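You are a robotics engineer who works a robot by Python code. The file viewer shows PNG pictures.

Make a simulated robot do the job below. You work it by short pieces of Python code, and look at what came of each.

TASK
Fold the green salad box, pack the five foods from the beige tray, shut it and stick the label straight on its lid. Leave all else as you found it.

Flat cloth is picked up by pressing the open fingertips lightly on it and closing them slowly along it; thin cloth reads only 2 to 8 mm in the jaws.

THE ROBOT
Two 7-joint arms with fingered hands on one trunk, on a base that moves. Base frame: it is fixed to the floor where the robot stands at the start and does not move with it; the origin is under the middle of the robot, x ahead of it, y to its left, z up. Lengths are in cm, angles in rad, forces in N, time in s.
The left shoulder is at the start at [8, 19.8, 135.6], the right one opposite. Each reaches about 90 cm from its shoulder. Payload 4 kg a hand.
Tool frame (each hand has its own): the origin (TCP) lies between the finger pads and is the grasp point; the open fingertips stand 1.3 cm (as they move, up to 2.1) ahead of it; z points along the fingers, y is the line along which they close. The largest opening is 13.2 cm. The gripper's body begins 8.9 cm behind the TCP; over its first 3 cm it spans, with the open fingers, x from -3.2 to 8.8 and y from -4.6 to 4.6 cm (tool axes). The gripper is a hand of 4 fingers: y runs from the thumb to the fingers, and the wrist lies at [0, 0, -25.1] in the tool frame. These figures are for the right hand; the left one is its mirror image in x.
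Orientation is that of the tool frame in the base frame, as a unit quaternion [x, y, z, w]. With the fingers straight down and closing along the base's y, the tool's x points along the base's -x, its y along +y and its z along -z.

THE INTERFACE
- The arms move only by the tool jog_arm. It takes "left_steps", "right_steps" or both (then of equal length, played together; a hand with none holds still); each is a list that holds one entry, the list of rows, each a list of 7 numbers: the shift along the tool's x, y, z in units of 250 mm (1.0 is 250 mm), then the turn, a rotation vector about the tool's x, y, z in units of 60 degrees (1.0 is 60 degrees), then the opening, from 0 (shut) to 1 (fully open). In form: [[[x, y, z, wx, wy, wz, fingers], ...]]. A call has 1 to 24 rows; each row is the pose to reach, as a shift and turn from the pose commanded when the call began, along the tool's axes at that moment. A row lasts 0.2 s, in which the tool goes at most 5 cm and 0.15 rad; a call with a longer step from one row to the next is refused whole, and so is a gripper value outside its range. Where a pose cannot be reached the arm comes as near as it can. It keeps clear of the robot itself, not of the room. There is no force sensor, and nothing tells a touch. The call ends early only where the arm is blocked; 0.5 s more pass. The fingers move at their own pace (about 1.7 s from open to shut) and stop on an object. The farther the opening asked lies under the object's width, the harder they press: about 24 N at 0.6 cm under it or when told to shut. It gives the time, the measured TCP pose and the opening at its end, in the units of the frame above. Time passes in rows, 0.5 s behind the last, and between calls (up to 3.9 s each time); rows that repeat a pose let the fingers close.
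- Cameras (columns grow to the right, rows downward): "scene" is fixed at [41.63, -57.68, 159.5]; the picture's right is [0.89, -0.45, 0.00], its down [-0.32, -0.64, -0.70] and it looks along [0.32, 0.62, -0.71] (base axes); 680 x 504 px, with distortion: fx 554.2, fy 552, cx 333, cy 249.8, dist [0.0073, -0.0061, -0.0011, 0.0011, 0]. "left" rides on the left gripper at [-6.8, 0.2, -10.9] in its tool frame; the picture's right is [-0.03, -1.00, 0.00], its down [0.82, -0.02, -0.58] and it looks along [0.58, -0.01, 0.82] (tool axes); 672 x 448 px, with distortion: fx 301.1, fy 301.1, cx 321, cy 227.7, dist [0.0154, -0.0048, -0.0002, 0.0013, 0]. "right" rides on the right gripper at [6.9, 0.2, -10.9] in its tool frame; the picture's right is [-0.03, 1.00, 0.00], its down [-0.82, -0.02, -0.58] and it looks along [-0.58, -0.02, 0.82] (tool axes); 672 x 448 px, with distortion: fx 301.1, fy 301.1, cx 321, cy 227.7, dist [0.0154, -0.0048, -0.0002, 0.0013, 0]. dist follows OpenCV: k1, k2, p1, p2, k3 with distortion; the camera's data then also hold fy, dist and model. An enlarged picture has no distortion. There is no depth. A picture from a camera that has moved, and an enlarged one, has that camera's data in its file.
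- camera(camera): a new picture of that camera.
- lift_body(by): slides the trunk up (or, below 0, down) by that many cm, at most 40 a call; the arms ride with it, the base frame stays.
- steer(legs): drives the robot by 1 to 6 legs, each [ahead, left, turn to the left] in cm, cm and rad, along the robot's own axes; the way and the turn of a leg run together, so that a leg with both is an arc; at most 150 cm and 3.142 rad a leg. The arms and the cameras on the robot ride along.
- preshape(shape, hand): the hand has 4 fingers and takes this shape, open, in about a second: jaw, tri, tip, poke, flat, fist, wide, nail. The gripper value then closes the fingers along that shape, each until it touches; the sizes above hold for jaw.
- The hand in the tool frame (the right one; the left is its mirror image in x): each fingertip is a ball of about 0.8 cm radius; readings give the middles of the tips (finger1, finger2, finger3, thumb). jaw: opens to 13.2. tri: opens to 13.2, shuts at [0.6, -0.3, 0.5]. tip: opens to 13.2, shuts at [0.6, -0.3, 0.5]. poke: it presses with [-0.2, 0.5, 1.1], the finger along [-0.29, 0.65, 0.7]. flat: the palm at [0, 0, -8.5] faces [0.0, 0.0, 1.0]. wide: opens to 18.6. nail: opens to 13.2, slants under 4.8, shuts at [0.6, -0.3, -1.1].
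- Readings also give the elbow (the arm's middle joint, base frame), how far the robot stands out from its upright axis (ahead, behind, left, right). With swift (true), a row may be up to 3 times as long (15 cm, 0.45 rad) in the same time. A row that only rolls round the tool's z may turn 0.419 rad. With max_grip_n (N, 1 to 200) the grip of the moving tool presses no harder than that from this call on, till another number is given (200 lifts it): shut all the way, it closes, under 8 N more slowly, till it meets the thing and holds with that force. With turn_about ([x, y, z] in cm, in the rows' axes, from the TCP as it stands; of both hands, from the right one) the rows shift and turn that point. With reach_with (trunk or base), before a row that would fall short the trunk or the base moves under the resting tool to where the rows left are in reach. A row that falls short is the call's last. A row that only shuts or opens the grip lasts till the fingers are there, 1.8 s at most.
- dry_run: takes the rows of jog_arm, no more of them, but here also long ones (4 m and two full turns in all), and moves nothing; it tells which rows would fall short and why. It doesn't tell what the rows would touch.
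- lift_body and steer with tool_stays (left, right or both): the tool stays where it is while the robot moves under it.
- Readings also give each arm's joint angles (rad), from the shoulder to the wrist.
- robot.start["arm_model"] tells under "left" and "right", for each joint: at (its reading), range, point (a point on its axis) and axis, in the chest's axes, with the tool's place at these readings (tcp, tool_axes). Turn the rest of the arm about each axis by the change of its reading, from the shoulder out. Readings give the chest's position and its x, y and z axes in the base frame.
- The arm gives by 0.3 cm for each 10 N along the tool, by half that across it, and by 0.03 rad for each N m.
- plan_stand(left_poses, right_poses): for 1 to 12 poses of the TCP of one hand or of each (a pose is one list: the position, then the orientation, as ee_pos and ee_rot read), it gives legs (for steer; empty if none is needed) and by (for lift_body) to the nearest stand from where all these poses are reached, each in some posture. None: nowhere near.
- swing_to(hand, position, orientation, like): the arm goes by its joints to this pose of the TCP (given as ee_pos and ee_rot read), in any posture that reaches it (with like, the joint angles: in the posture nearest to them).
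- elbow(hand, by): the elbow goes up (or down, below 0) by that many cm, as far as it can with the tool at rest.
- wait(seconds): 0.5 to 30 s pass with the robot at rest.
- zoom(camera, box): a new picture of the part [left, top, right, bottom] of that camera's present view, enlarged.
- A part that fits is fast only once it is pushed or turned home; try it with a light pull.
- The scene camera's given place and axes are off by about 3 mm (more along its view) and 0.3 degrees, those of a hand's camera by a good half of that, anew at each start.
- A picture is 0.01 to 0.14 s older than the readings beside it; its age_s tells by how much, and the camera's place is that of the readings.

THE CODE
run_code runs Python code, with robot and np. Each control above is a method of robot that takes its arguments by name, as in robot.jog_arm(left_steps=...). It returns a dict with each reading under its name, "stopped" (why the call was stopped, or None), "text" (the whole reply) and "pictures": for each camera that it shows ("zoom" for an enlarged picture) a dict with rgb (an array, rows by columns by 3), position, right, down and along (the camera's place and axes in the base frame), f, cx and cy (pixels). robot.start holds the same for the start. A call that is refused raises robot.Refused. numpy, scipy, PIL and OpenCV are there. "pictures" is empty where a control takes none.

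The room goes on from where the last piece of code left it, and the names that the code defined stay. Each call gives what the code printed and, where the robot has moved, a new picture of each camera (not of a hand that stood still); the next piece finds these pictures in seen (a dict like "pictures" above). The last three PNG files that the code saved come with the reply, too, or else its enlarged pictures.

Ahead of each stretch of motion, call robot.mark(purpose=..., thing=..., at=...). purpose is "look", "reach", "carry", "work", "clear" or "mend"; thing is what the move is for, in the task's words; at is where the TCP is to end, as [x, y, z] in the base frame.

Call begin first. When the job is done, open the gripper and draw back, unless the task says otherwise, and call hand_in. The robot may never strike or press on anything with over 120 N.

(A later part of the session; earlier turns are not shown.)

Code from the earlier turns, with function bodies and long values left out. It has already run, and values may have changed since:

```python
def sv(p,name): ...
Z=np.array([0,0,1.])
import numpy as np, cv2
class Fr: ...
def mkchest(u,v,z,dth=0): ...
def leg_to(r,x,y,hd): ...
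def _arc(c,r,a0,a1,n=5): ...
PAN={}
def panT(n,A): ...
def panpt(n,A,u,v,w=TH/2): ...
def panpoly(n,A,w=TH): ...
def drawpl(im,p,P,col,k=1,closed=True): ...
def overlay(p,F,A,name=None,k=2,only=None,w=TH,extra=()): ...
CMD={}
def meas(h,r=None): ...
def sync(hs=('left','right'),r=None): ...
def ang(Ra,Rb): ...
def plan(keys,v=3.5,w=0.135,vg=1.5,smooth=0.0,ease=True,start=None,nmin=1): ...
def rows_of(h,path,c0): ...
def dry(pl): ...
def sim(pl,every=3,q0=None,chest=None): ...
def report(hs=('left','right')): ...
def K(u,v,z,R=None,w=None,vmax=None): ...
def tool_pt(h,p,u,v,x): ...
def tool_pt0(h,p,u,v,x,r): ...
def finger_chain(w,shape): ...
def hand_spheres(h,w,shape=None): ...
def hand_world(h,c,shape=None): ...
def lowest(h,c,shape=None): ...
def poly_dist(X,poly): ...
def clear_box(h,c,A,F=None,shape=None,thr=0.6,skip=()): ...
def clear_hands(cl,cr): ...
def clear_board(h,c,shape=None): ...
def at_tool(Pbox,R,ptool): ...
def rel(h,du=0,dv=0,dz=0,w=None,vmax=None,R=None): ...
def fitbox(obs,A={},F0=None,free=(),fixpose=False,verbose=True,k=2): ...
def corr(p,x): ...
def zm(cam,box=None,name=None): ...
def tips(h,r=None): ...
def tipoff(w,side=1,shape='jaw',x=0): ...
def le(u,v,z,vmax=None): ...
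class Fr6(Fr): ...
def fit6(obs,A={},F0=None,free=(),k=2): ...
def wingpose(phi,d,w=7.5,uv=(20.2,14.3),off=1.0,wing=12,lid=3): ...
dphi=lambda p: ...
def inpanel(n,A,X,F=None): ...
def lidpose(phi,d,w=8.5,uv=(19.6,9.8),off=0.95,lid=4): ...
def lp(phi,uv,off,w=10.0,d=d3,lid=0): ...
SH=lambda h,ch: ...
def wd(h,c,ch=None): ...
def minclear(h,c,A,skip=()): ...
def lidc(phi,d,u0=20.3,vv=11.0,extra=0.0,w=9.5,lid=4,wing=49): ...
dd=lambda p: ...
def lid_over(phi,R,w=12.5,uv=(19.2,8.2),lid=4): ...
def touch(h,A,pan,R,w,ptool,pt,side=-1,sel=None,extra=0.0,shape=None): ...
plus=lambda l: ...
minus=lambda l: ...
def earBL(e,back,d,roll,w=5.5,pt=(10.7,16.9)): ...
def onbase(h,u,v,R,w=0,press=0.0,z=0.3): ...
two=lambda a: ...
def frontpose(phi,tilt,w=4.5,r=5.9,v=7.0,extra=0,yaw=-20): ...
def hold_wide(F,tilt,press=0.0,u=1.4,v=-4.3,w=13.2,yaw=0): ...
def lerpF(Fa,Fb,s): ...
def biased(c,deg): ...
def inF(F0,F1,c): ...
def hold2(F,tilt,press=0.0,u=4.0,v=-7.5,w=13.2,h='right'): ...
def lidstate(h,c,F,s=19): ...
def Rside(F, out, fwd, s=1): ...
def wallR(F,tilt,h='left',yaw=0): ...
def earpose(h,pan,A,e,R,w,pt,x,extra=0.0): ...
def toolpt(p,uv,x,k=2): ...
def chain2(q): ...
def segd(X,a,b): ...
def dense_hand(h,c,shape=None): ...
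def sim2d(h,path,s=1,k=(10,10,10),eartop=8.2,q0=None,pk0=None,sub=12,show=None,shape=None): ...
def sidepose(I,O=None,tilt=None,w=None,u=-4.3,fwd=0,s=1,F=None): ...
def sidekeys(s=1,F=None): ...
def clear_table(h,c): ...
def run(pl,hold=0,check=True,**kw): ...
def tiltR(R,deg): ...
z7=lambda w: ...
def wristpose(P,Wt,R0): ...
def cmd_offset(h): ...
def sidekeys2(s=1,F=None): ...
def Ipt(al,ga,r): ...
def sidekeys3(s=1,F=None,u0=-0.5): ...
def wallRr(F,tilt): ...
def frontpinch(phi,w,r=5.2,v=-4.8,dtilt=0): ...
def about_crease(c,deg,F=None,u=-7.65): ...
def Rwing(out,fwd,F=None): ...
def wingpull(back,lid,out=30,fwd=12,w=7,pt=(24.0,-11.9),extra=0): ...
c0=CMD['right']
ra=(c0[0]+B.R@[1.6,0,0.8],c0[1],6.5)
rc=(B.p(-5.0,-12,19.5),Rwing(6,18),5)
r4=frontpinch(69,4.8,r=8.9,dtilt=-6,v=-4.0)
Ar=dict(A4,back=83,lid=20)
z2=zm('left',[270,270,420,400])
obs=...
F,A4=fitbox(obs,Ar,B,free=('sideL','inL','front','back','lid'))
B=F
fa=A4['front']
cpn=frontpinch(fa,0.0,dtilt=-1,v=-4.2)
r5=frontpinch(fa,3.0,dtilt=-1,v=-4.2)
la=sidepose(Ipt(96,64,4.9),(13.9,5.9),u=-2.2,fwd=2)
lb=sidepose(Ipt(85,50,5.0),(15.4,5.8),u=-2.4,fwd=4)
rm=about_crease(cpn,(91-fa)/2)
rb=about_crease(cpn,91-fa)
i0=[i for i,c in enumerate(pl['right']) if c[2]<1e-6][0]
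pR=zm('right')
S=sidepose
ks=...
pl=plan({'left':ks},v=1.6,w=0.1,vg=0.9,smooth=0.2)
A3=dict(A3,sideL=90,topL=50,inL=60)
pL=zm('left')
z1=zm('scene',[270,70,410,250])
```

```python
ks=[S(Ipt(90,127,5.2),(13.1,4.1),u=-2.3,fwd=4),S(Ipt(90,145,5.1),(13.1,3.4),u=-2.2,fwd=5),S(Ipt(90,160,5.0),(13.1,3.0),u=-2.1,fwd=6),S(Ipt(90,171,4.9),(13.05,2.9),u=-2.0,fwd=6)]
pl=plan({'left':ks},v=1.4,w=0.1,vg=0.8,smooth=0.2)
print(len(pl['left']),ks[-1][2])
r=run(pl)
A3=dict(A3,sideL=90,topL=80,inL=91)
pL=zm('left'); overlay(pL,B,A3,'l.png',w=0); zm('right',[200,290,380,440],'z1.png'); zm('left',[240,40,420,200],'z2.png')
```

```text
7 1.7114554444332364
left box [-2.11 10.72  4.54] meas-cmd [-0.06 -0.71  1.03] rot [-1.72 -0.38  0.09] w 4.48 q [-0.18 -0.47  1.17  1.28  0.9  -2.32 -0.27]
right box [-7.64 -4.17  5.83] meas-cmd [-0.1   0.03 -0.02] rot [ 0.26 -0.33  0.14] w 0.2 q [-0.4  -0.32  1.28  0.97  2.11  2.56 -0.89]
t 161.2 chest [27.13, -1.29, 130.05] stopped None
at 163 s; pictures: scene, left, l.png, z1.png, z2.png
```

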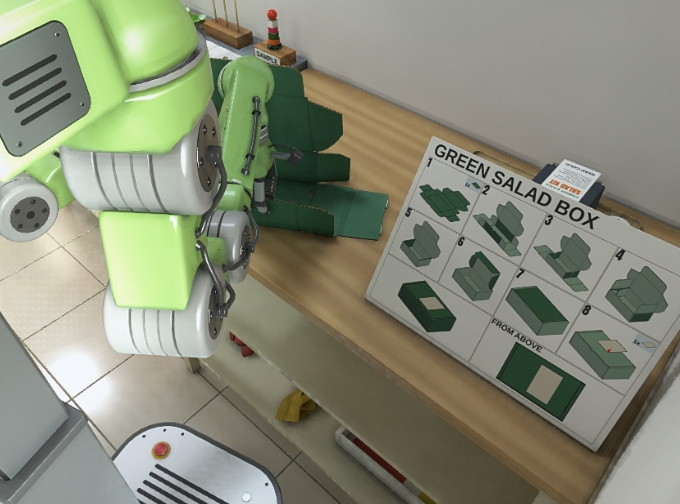

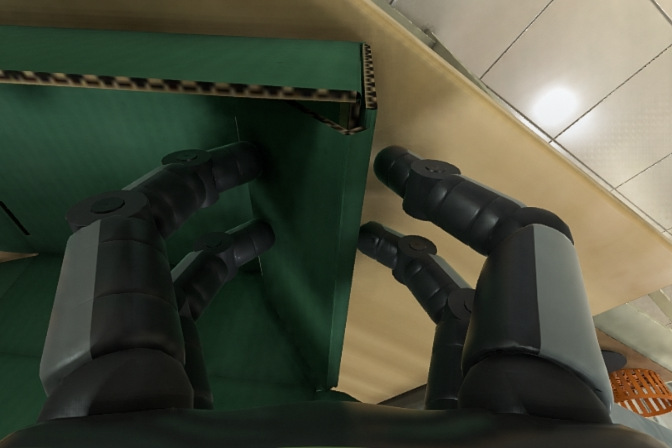

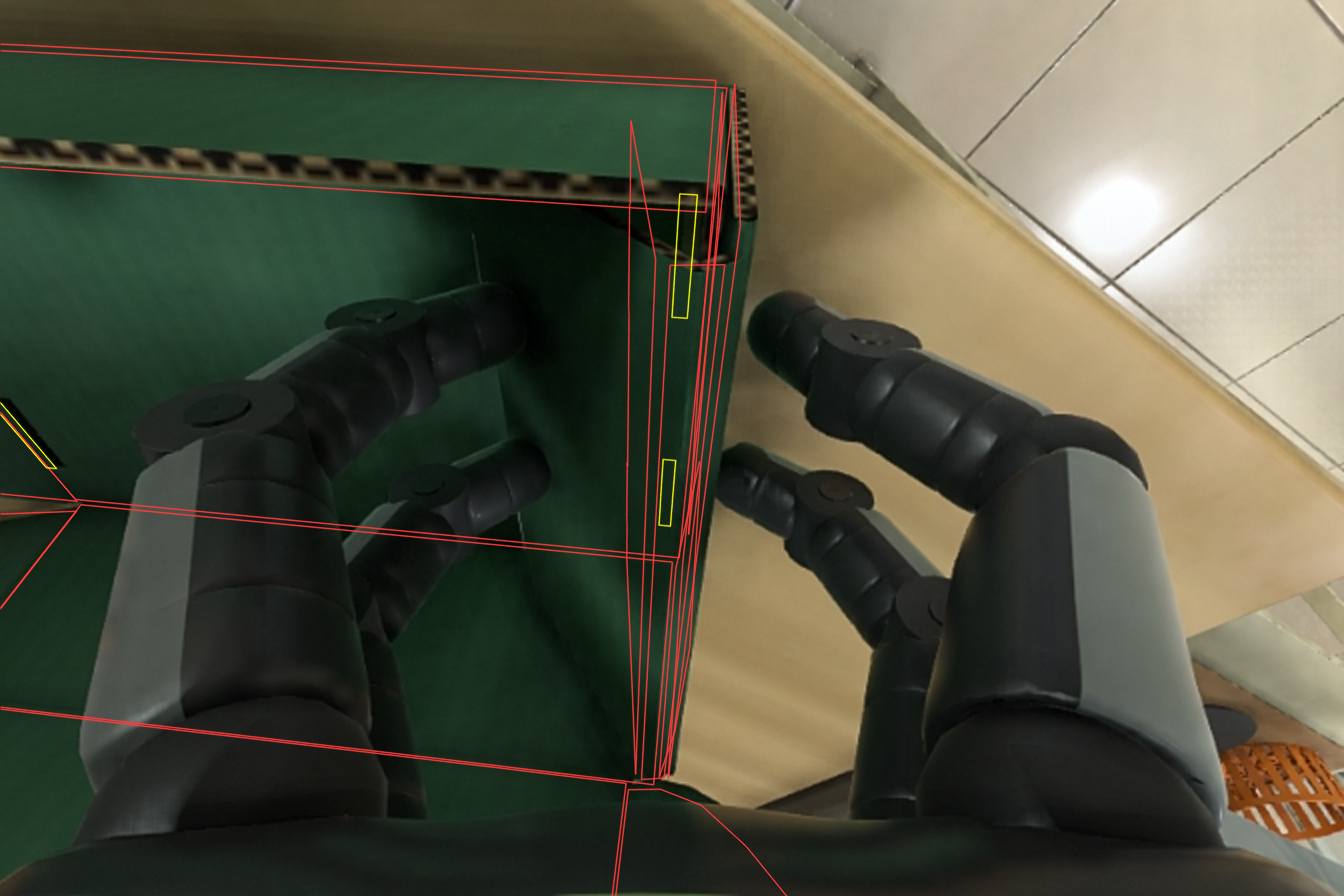

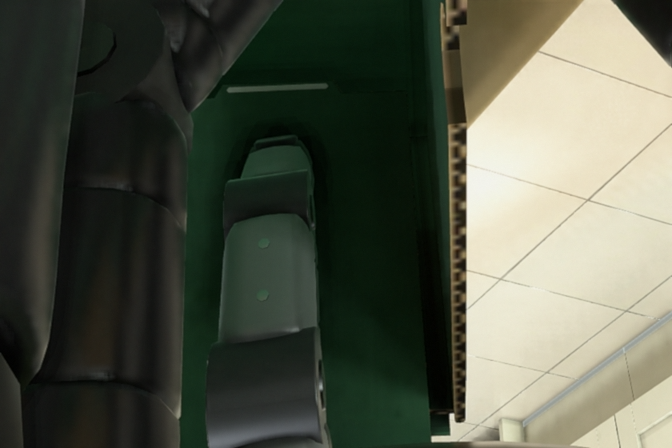

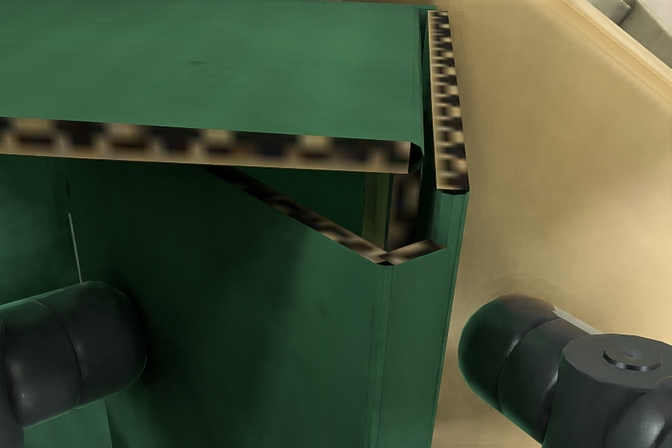

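```python
z1=zm('scene',[270,70,410,250]); overlay(z1,B,A3,'z1.png'); pL=zm('left'); z2=zm('left',[270,320,390,410]); sv(z2,'z2.png')
print(pL['position'],meas('left')[0]+meas('left')[1]@[-6.8,0.2,-10.9])
overlay(pL,B,dict(A3,sideL=88,topL=38,inL=97),'l.png',w=0)
print(B.inv(tips('left')).round(2))
```

```text
[51.53 29.86 98.64] [51.77 29.78 98.54]
[[-3.86  7.57  4.23]
 [-0.26  7.79  4.68]
 [-0.26 13.08  4.11]
 [-3.9  13.42  3.66]]
at 166 s; pictures: z1.png, z2.png, l.png
```

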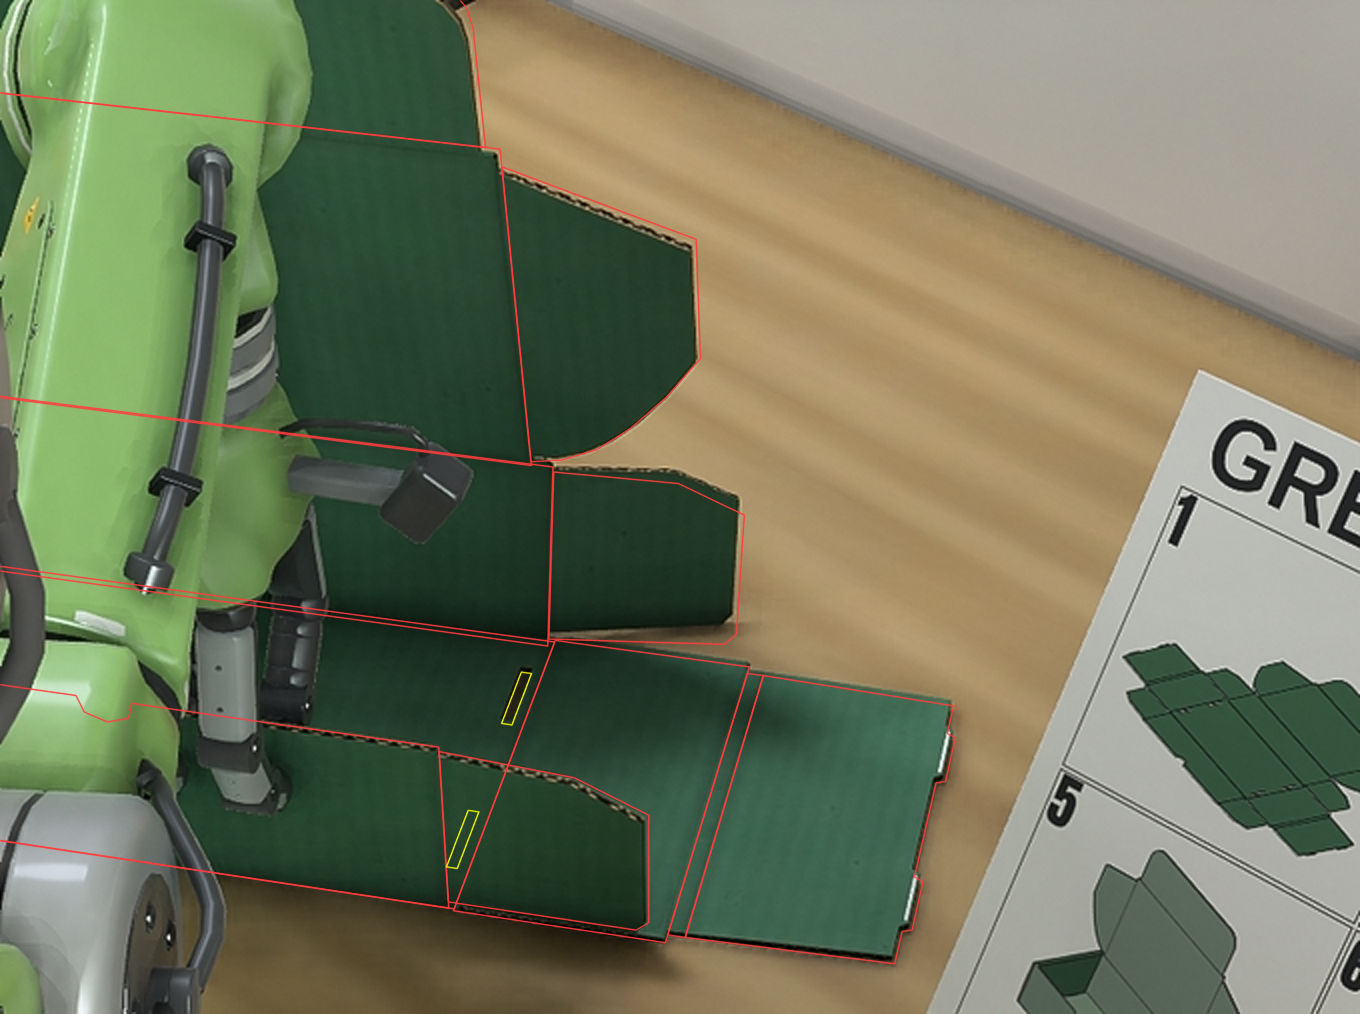

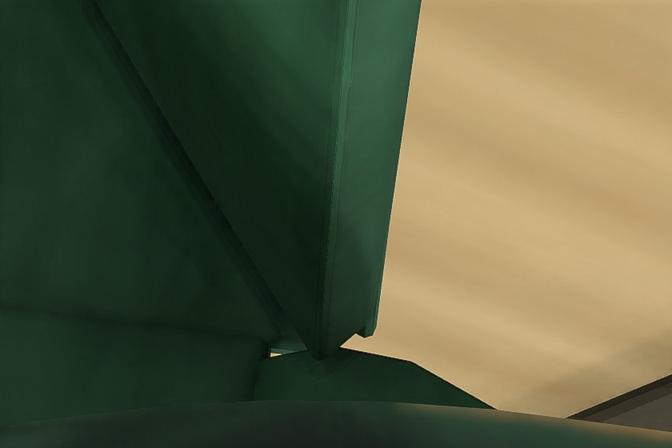

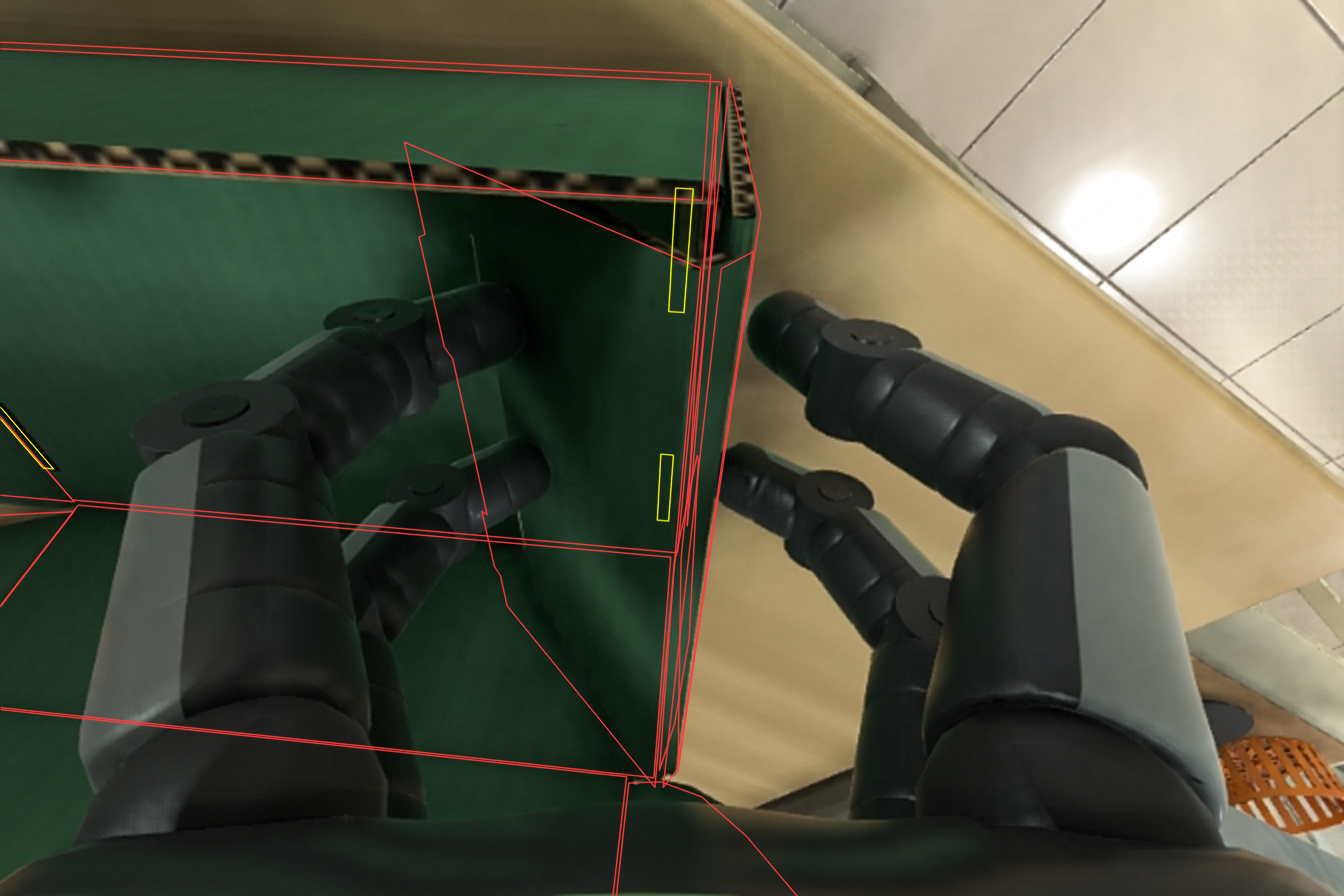

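```python
def Ipt2(al,t,i,r):
    P=chain2(np.radians([al,t,i])); d=(P[3]-P[2])/7.35; return P[2]+d*r+0.95*np.array([d[1],-d[0]])
la=S(Ipt2(90,36,88,5.1),(13.15,4.3),u=-2.2,fwd=4); lb=S(Ipt2(90,22,72,5.2),(13.2,5.2),u=-2.4,fwd=4); lc=S(Ipt2(90,18,103,5.2),(13.2,4.6),u=-2.4,fwd=4)
rm=about_crease(CMD['right'],-10); rA=about_crease(CMD['right'],-20)
pl=plan({'left':[la+(1.2,),lb+(1.4,),None,None,lc+(0.9,)],'right':[None,None,rm+(0.9,),rA+(0.9,),None]},v=2,w=0.09,vg=1.2,smooth=0.15)
print(len(pl['left']),B.inv(lb[0]),B.inv(lc[0]),lc[2])
robot.mark(purpose='mend',thing='back wall of the green salad box (its ear stands too high)',at=lc[0].tolist())
r=run(pl)
A5=dict(A3,front=72,sideL=90,topL=18,inL=98,back=79)
pL=zm('left'); overlay(pL,B,A5,'l.png',w=0); z1=zm('scene',[270,70,410,250]); overlay(z1,B,A5,'z1.png')
```

```text
13 [-2.43 10.14  7.5 ] [-2.43 10.21  6.03] 4.951458363416572
left box [-2.44  9.99  7.09] meas-cmd [-0.   -0.22  1.06] rot [-1.44 -0.8   0.2 ] w 5.0 q [-0.05 -0.53  1.24  1.31  1.13 -2.31 -0.31]
right box [-9.62 -4.19  5.54] meas-cmd [-0.12  0.01 -0.  ] rot [ 0.06 -0.3  -0.13] w 0.27 q [-0.45 -0.6   1.07  1.57  2.34  2.15 -0.56]
t 169.5 chest [26.96, -1.36, 129.84] stopped None
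at 169 s; pictures: scene, right, left, l.png, z1.png
```

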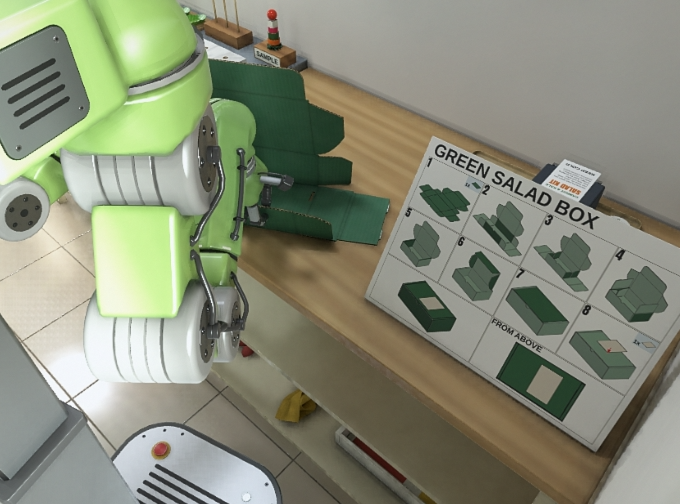

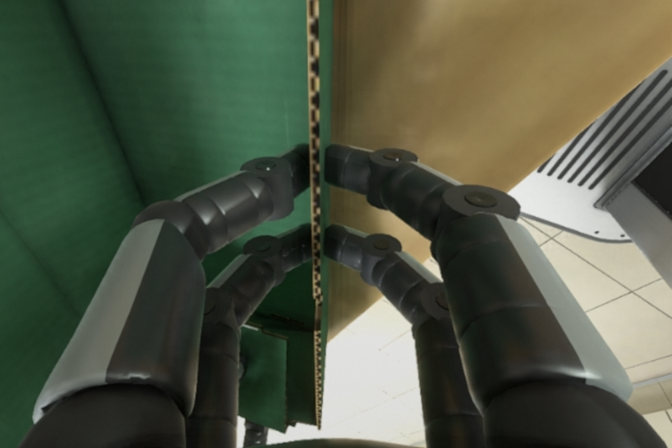

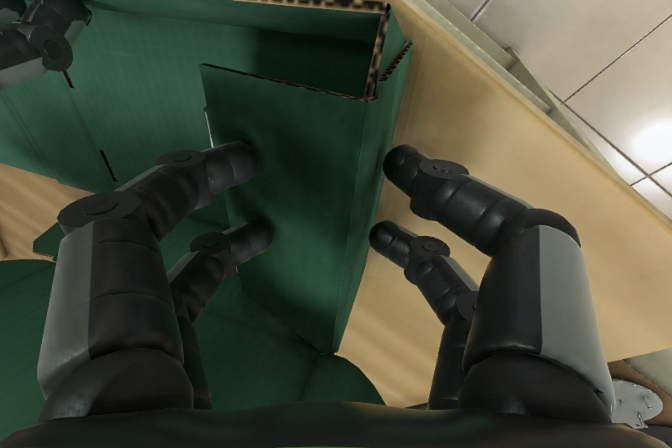

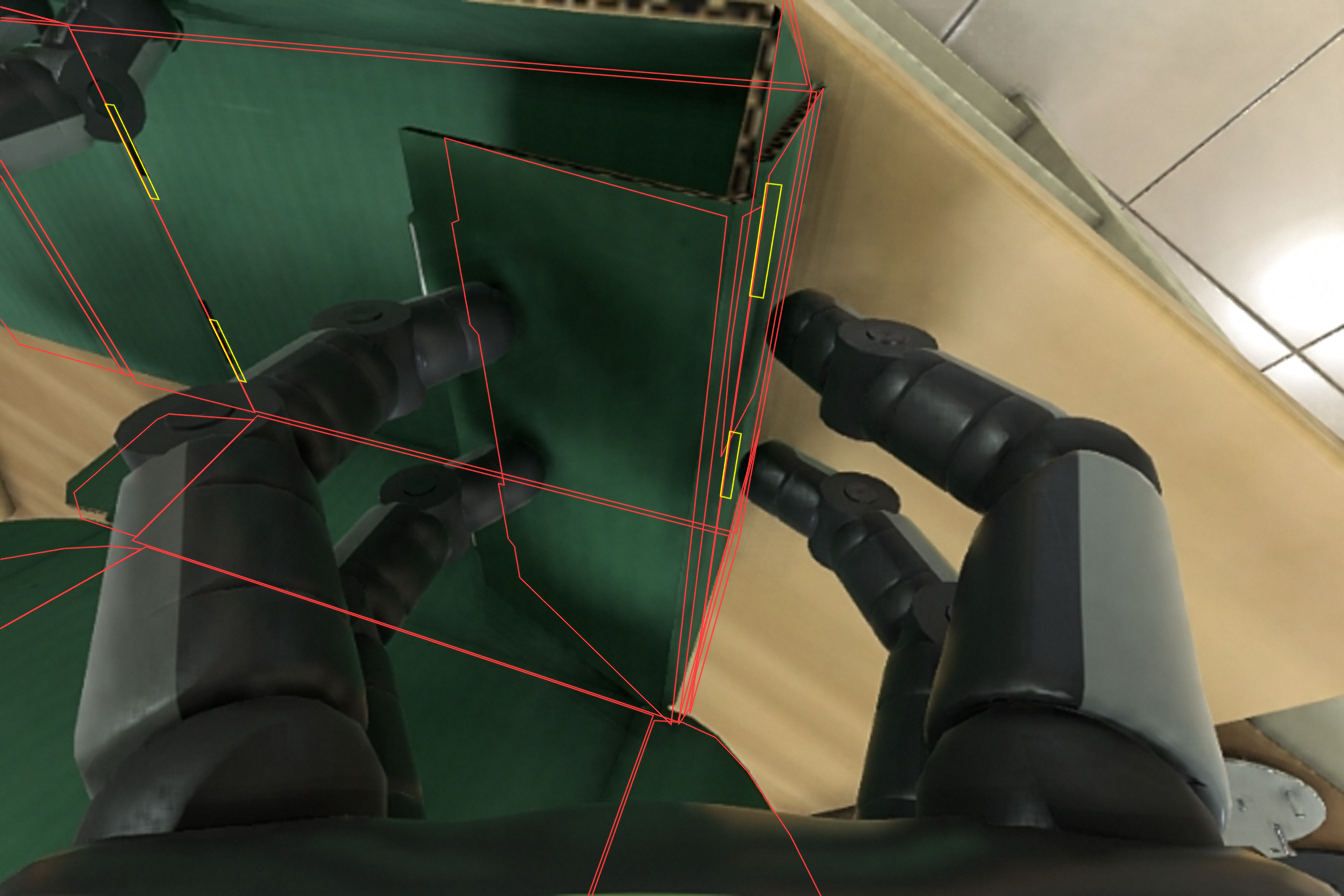

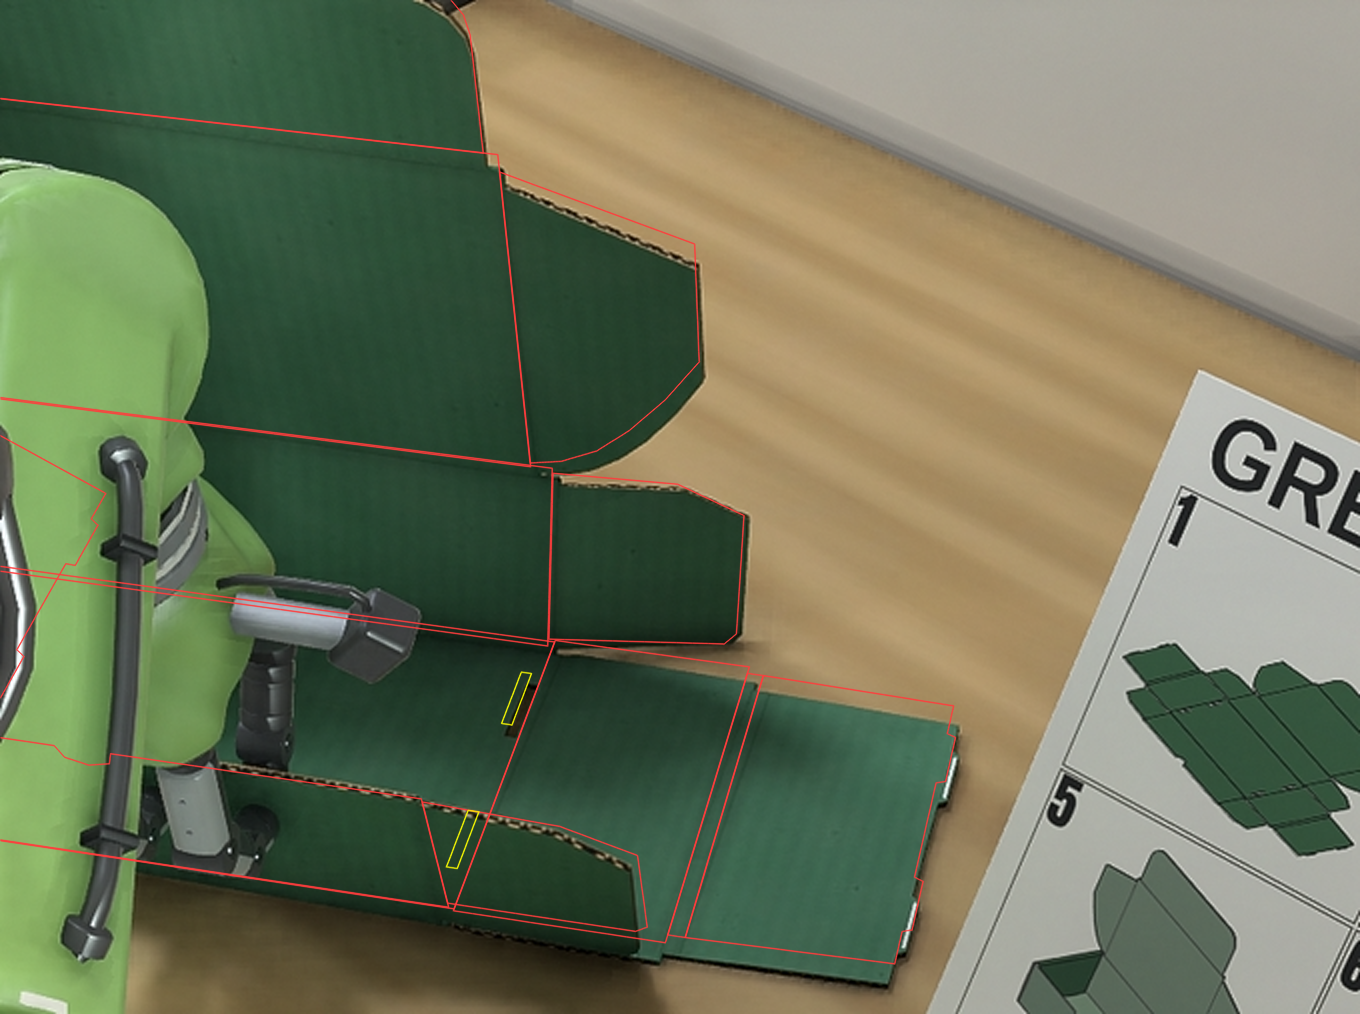

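```python
pR=zm('right')
obs=[(z1,'wingR',(27.1,-17.6),(698,268)),(z1,'lid',(30.05,-11),(503,171)),(z1,'back',(15.1,-11.83),(558,481)),
   (z1,'inR',(7.1,-27.67),(958,727)),(z1,'inR',(-7.1,-27.67),(888,984)),(z1,'base',(5.6,-11.25),(526,685)),(z1,'sideR',(7.75,-19.7),(756,683)),(z1,'sideR',(-7.75,-19.7),(661,961)),(z1,'earFR',(-13.4,-19.05,0),(631,872)),
   (pL,'front',(-15.1,11.83,0.15),(775,18)),(pL,'sideL',(-7.75,12.07,0),(824,88)),(pL,'sideL',(-7.75,19.7,0.15),(762,160)),(pL,'inL',(-7.1,27.67,0),(401,131)),(pL,'inL',(-7.35,20.32,0.15),(733,199)),(pL,'base',(2.5,-11.45),(202,300)),(pL,'back',(15.1,11.83,0.15),(672,708)),(pR,'front',(-15.1,11.83,0.15),(638,855))]
F,A5=fitbox(obs,A5,B,free=('sideL','topL','inL','front','back','lid'))
F6,A6=fit6(obs,A5,F,free=('sideL','topL','inL','front','back','lid'))
```

```text
pose [66.96 29.85 83.95] 49.32 deg in old frame [-0.43 -0.19  0.  ] {'sideL': np.float64(89.9), 'topL': np.float64(21.6), 'inL': np.float64(87.2), 'front': np.float64(76.4), 'back': np.float64(80.4), 'lid': np.float64(21.8)} res [0.14 0.15 0.09 0.03 0.09 0.05 0.08 0.09 0.08 0.08 0.15 0.09 0.07 0.09 0.17 0.29 0.15]
pose [66.95 29.85 83.9 ] yaw,pitch,roll [49.4  -0.31  0.  ] in old frame [-0.    0.01 -0.05] {'sideL': 89.8, 'topL': 23.9, 'inL': 85.0, 'front': 76.2, 'back': 79.5, 'lid': 23.1} res [0.13 0.12 0.07 0.02 0.08 0.07 0.11 0.08 0.09 0.09 0.18 0.12 0.05 0.11 0.13 0.23 0.15]
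at 169 s; pictures: none, as the robot has not moved
```

```python
B=F; A4=dict(A5,earFL=90,earBL=89); 
c0=CMD['right']; upw=B.R@np.array([-np.cos(np.radians(76)),0,np.sin(np.radians(76))])
w0,_=wingpull(80,22,out=8,fwd=16,pt=(26.2,-12.4),w=6,extra=1.0)
w1,Aw1=wingpull(85,24,out=8,fwd=20,pt=(26.2,-12.4),w=6); w2,Aw2=wingpull(90,27,out=8,fwd=24,pt=(26.2,-12.4),w=6,extra=-0.2)
ra=(c0[0],c0[1],2.5); rb=(c0[0]+upw*3.6,tiltR(c0[1],4),4.0); rc=(B.p(-6.5,-9,15),Rwing(4,14),6); rd=(w0[0]+Z*5.5+B.R@[-2.5,0,0],w0[1],6); re_=(w0[0]+Z*4.5+B.R@[-0.5,0,0],w0[1],6)
plW=plan({'right':[ra,rb,rc,rd,re_,w0+(3,),w1+(1.5,),w2+(1.2,)],'left':[None,rel('left',dz=0.35),None,None,None,None,None,None]},v=4.3,w=0.14,smooth=0.3)
print([(i,clear_box('right',c,A4,thr=0.6)) for i,c in enumerate(plW['right']) if clear_box('right',c,A4,thr=0.6)],min(clear_board('right',c)[0] for c in plW['right']),min(clear_hands(CMD['left'],c)[0] for c in plW['right']),B.inv(w2[0]))
robot.mark(purpose='work',thing='back wall of the green salad box',at=w2[0].tolist())
r=run(plW)
pL=zm('left'); overlay(pL,B,Aw2,'l.png',w=0); pR=zm('right'); overlay(pR,B,Aw2,'r.png'); z2=zm('left',[280,300,400,400],'z2.png')
```

```text
[(0, {'front': (0.13, 'tip+')}), (7, {'lid': (0.44, 'tip-'), 'tuck': (0.33, 'dist-')}), (10, {'wingR': (0.38, 'tip-')}), (11, {'lid': (0.45, 'tip-'), 'wingR': (-0.95, 'tip-')}), (12, {'wingR': (-0.25, 'mid-')})] 10.3 6.5 [ -0.19 -14.03  16.61]
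left box [-2.14 10.09  7.15] meas-cmd [ 0.13 -0.26  0.77] rot [-1.1  -0.73  0.14] w 4.87 q [-0.06 -0.53  1.24  1.31  1.13 -2.31 -0.3 ]
right box [ -0.3  -14.16  16.67] meas-cmd [-0.11 -0.13  0.06] rot [ 0.11 -0.07  0.22] w 6.11 q [-0.05 -0.32  1.24  1.33  2.47  2.36 -0.93]
t 173.3 chest [27.16, -1.21, 129.86] stopped None
at 173 s; pictures: scene, right, l.png, r.png, z2.png
```

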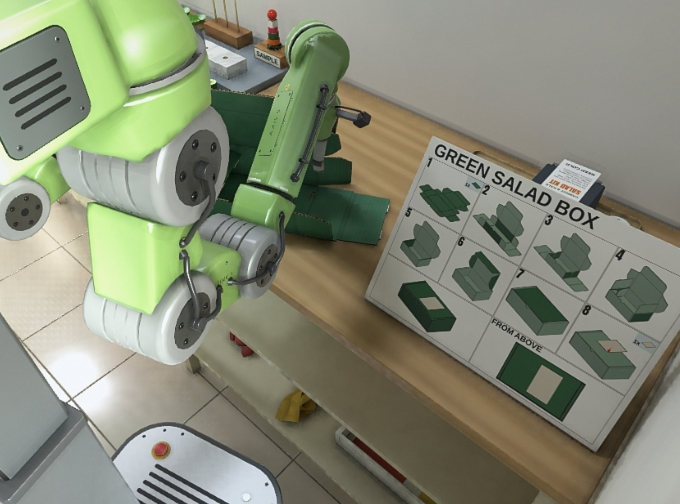

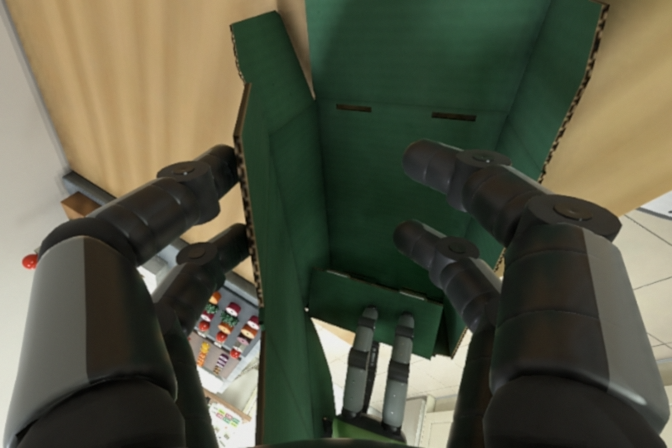

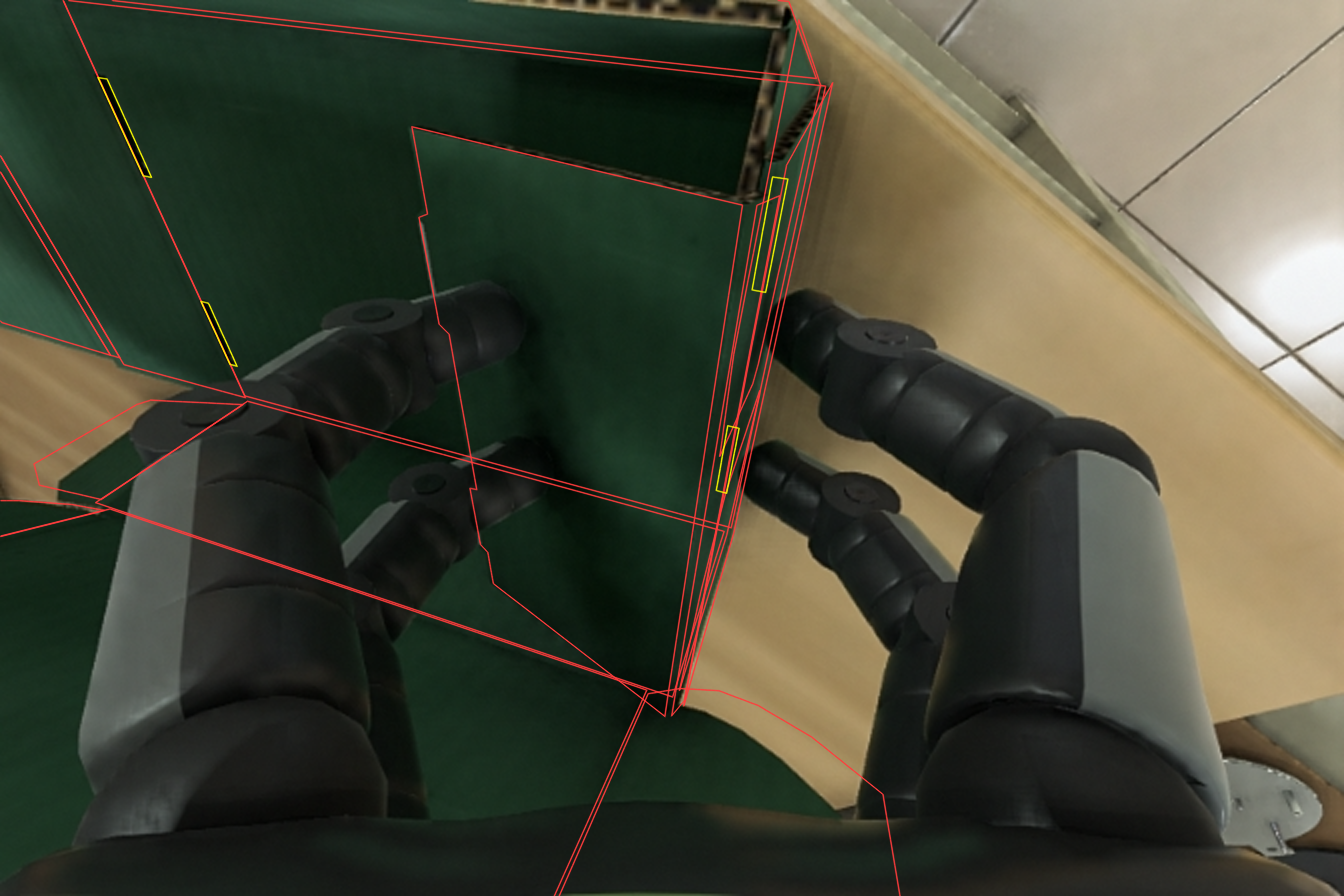

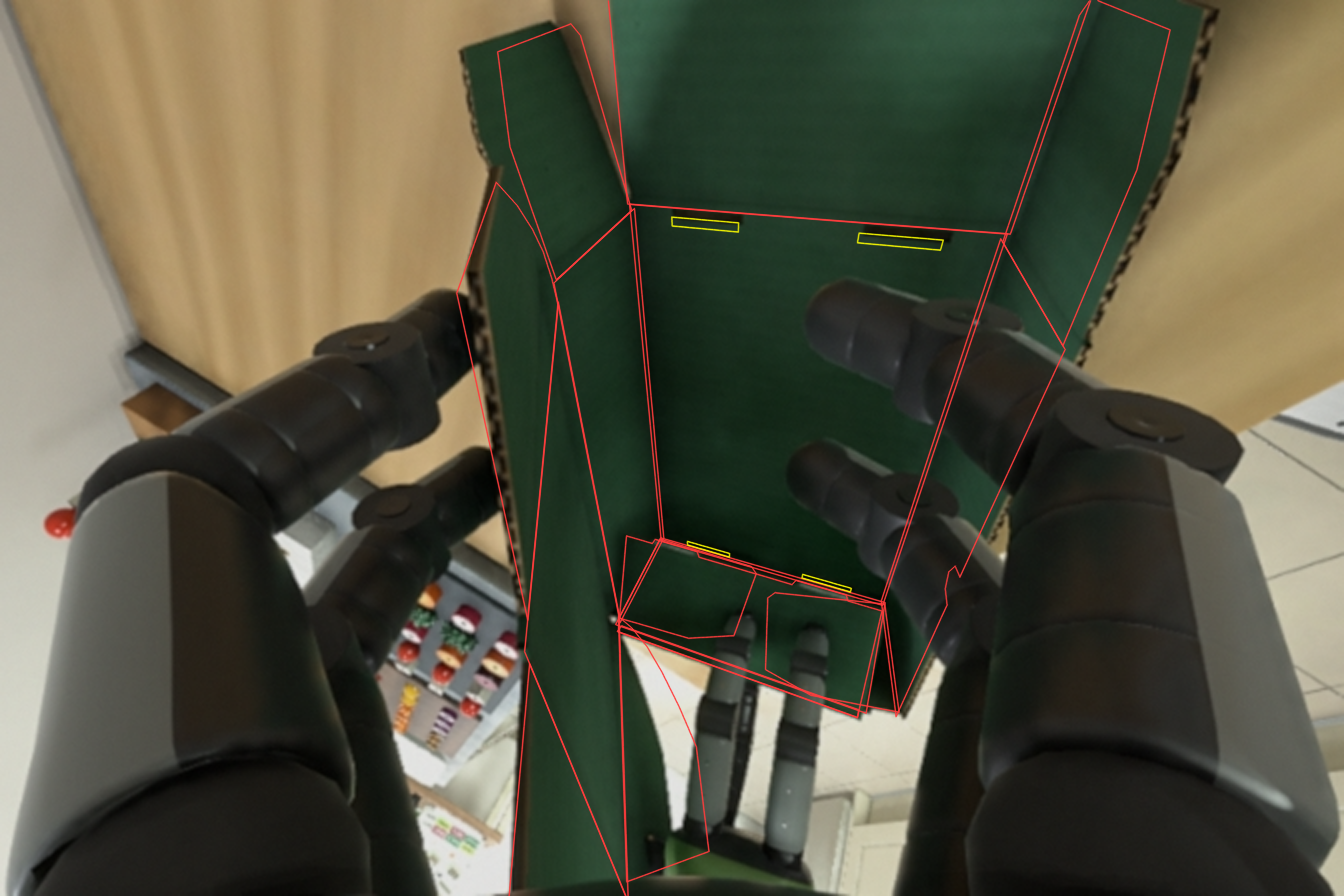

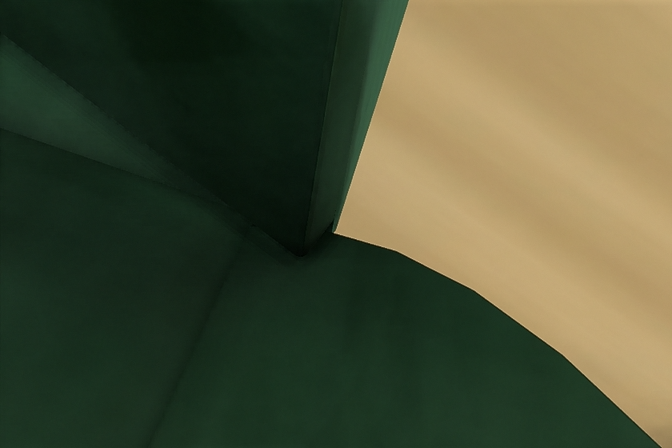

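```python
c0=CMD['right']
ra=(c0[0]+B.R@[3.4,0,0.6],tiltR(c0[1],4),6.0); rb=(c0[0]+B.R@[3.0,-0.3,5.2],tiltR(c0[1],4),6); rc=(B.p(-3.5,-12,20),Rwing(6,18),5); r4=frontpinch(76,4.8,r=8.9,dtilt=-1,v=-4.2)
pl=plan({'right':[None,ra+(0.8,),rb+(3,),rc,r4],'left':[rel('left',dv=-0.4,vmax=0.25),None,None,None,None]},v=4.3,w=0.14,smooth=0.2)
Ar=dict(A4,back=84,lid=22)
for i,c in enumerate(pl['right']): print(i,B.inv(c[0]).round(1),clear_box('right',c,Ar,thr=0.7),round(wd('right',c)))
robot.mark(purpose='reach',thing='front wall of the green salad box',at=r4[0].tolist())
r=run(pl)
pR=zm('right'); pL=zm('left'); z1=zm('scene',[270,70,410,250]); overlay(z1,B,Ar,'z1.png'); overlay(pR,B,Ar,'r.png'); overlay(pL,B,Ar,'l.png',w=0)
```

```text
0 [ -0.2 -14.   16.6] {'wingR': (0.31, 'mid-')} 37
1 [ -0.2 -14.   16.6] {'wingR': (0.29, 'mid-')} 37
2 [  0.4 -14.   16.7] {'wingR': (-0.37, 'mid-')} 38
3 [  1.2 -14.   16.9] {'lid': (0.53, 'tip-'), 'wingR': (-1.03, 'mid-')} 39
4 [  2. -14.  17.] {'lid': (0.48, 'tip-'), 'wingR': (-0.83, 'tip-')} 40
5 [  2.7 -14.   17.1] {'wingR': (-0.07, 'tip-')} 41
6 [  3.1 -14.1  18.2] {'wingR': (0.62, 'tip-')} 41
7 [  2.8 -14.3  21. ] {} 41
8 [  0.  -13.3  21. ] {'lid': (0.01, 'tip-'), 'tuck': (0.28, 'dist-'), 'wingR': (0.36, 'tip-')} 38
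9 [ -3.5 -11.8  19.7] {} 35
10 [-5.4 -9.7 16.8] {} 34
11 [-7.2 -7.5 13.8] {} 34
12 [-9.  -5.3 10.8] {} 34
13 [-9.9 -4.2  9.3] {} 34
STOPPED in chunk 0 14 clock: 176.6
left_ee_pos: [56.99, 35.18, 90.32]
left_ee_rot: [0.892, 0.42, 0.123, 0.113]
left_gripper_width: 5.65
left_shape: jaw
left_fingertips: [[-1.76, 3.23, 0.52], [1.77, 3.01, 0.5], [1.84, -3.36, 0.42], [-1.74, -4.01, 0.49]]
left_joint angles: [-0.047, -0.565, 1.19, 1.391, 1.072, -2.248, -0.387]
left_elbow: [24.91, 21.59, 104.31]
right_ee_pos: [67.37, 19.38, 98.76]
right_ee_rot: [0.905, -0.381, 0.052, -0.18]
right_gripper_width: 4.6
right_shape: jaw
right_fingertips: [[1.75, 2.35, 0.32], [-1.8, 2.32, 0.22], [-1.79, -6.1, 0.23], [1.92, -2.23, 0.38]]
right_joint angles: [-0.346, -0.625, 1.
['stopped in row 14 (right hand): the arm was blocked; the commanded pose is now the measured one']
left box [-2.46 11.03  6.37] meas-cmd [-0.18  1.09 -0.01] rot [-0.8  -3.36 -0.55] w 5.65 q [-0.05 -0.56  1.19  1.39  1.07 -2.25 -0.39]
right box [-7.67 -7.14 14.81] meas-cmd [ 2.25 -2.94  5.54] rot [ 2.13 -8.56 -4.68] w 4.6 q [-0.35 -0.62  1.32  1.56  2.19  2.41 -0.73]
t 176.6 chest [27.07, -1.21, 129.76] stopped stopped in row 14 (right hand): the arm was blocked; the commanded pose is now the measured one
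at 177 s; pictures: scene, right, left, z1.png, r.png, l.png
```

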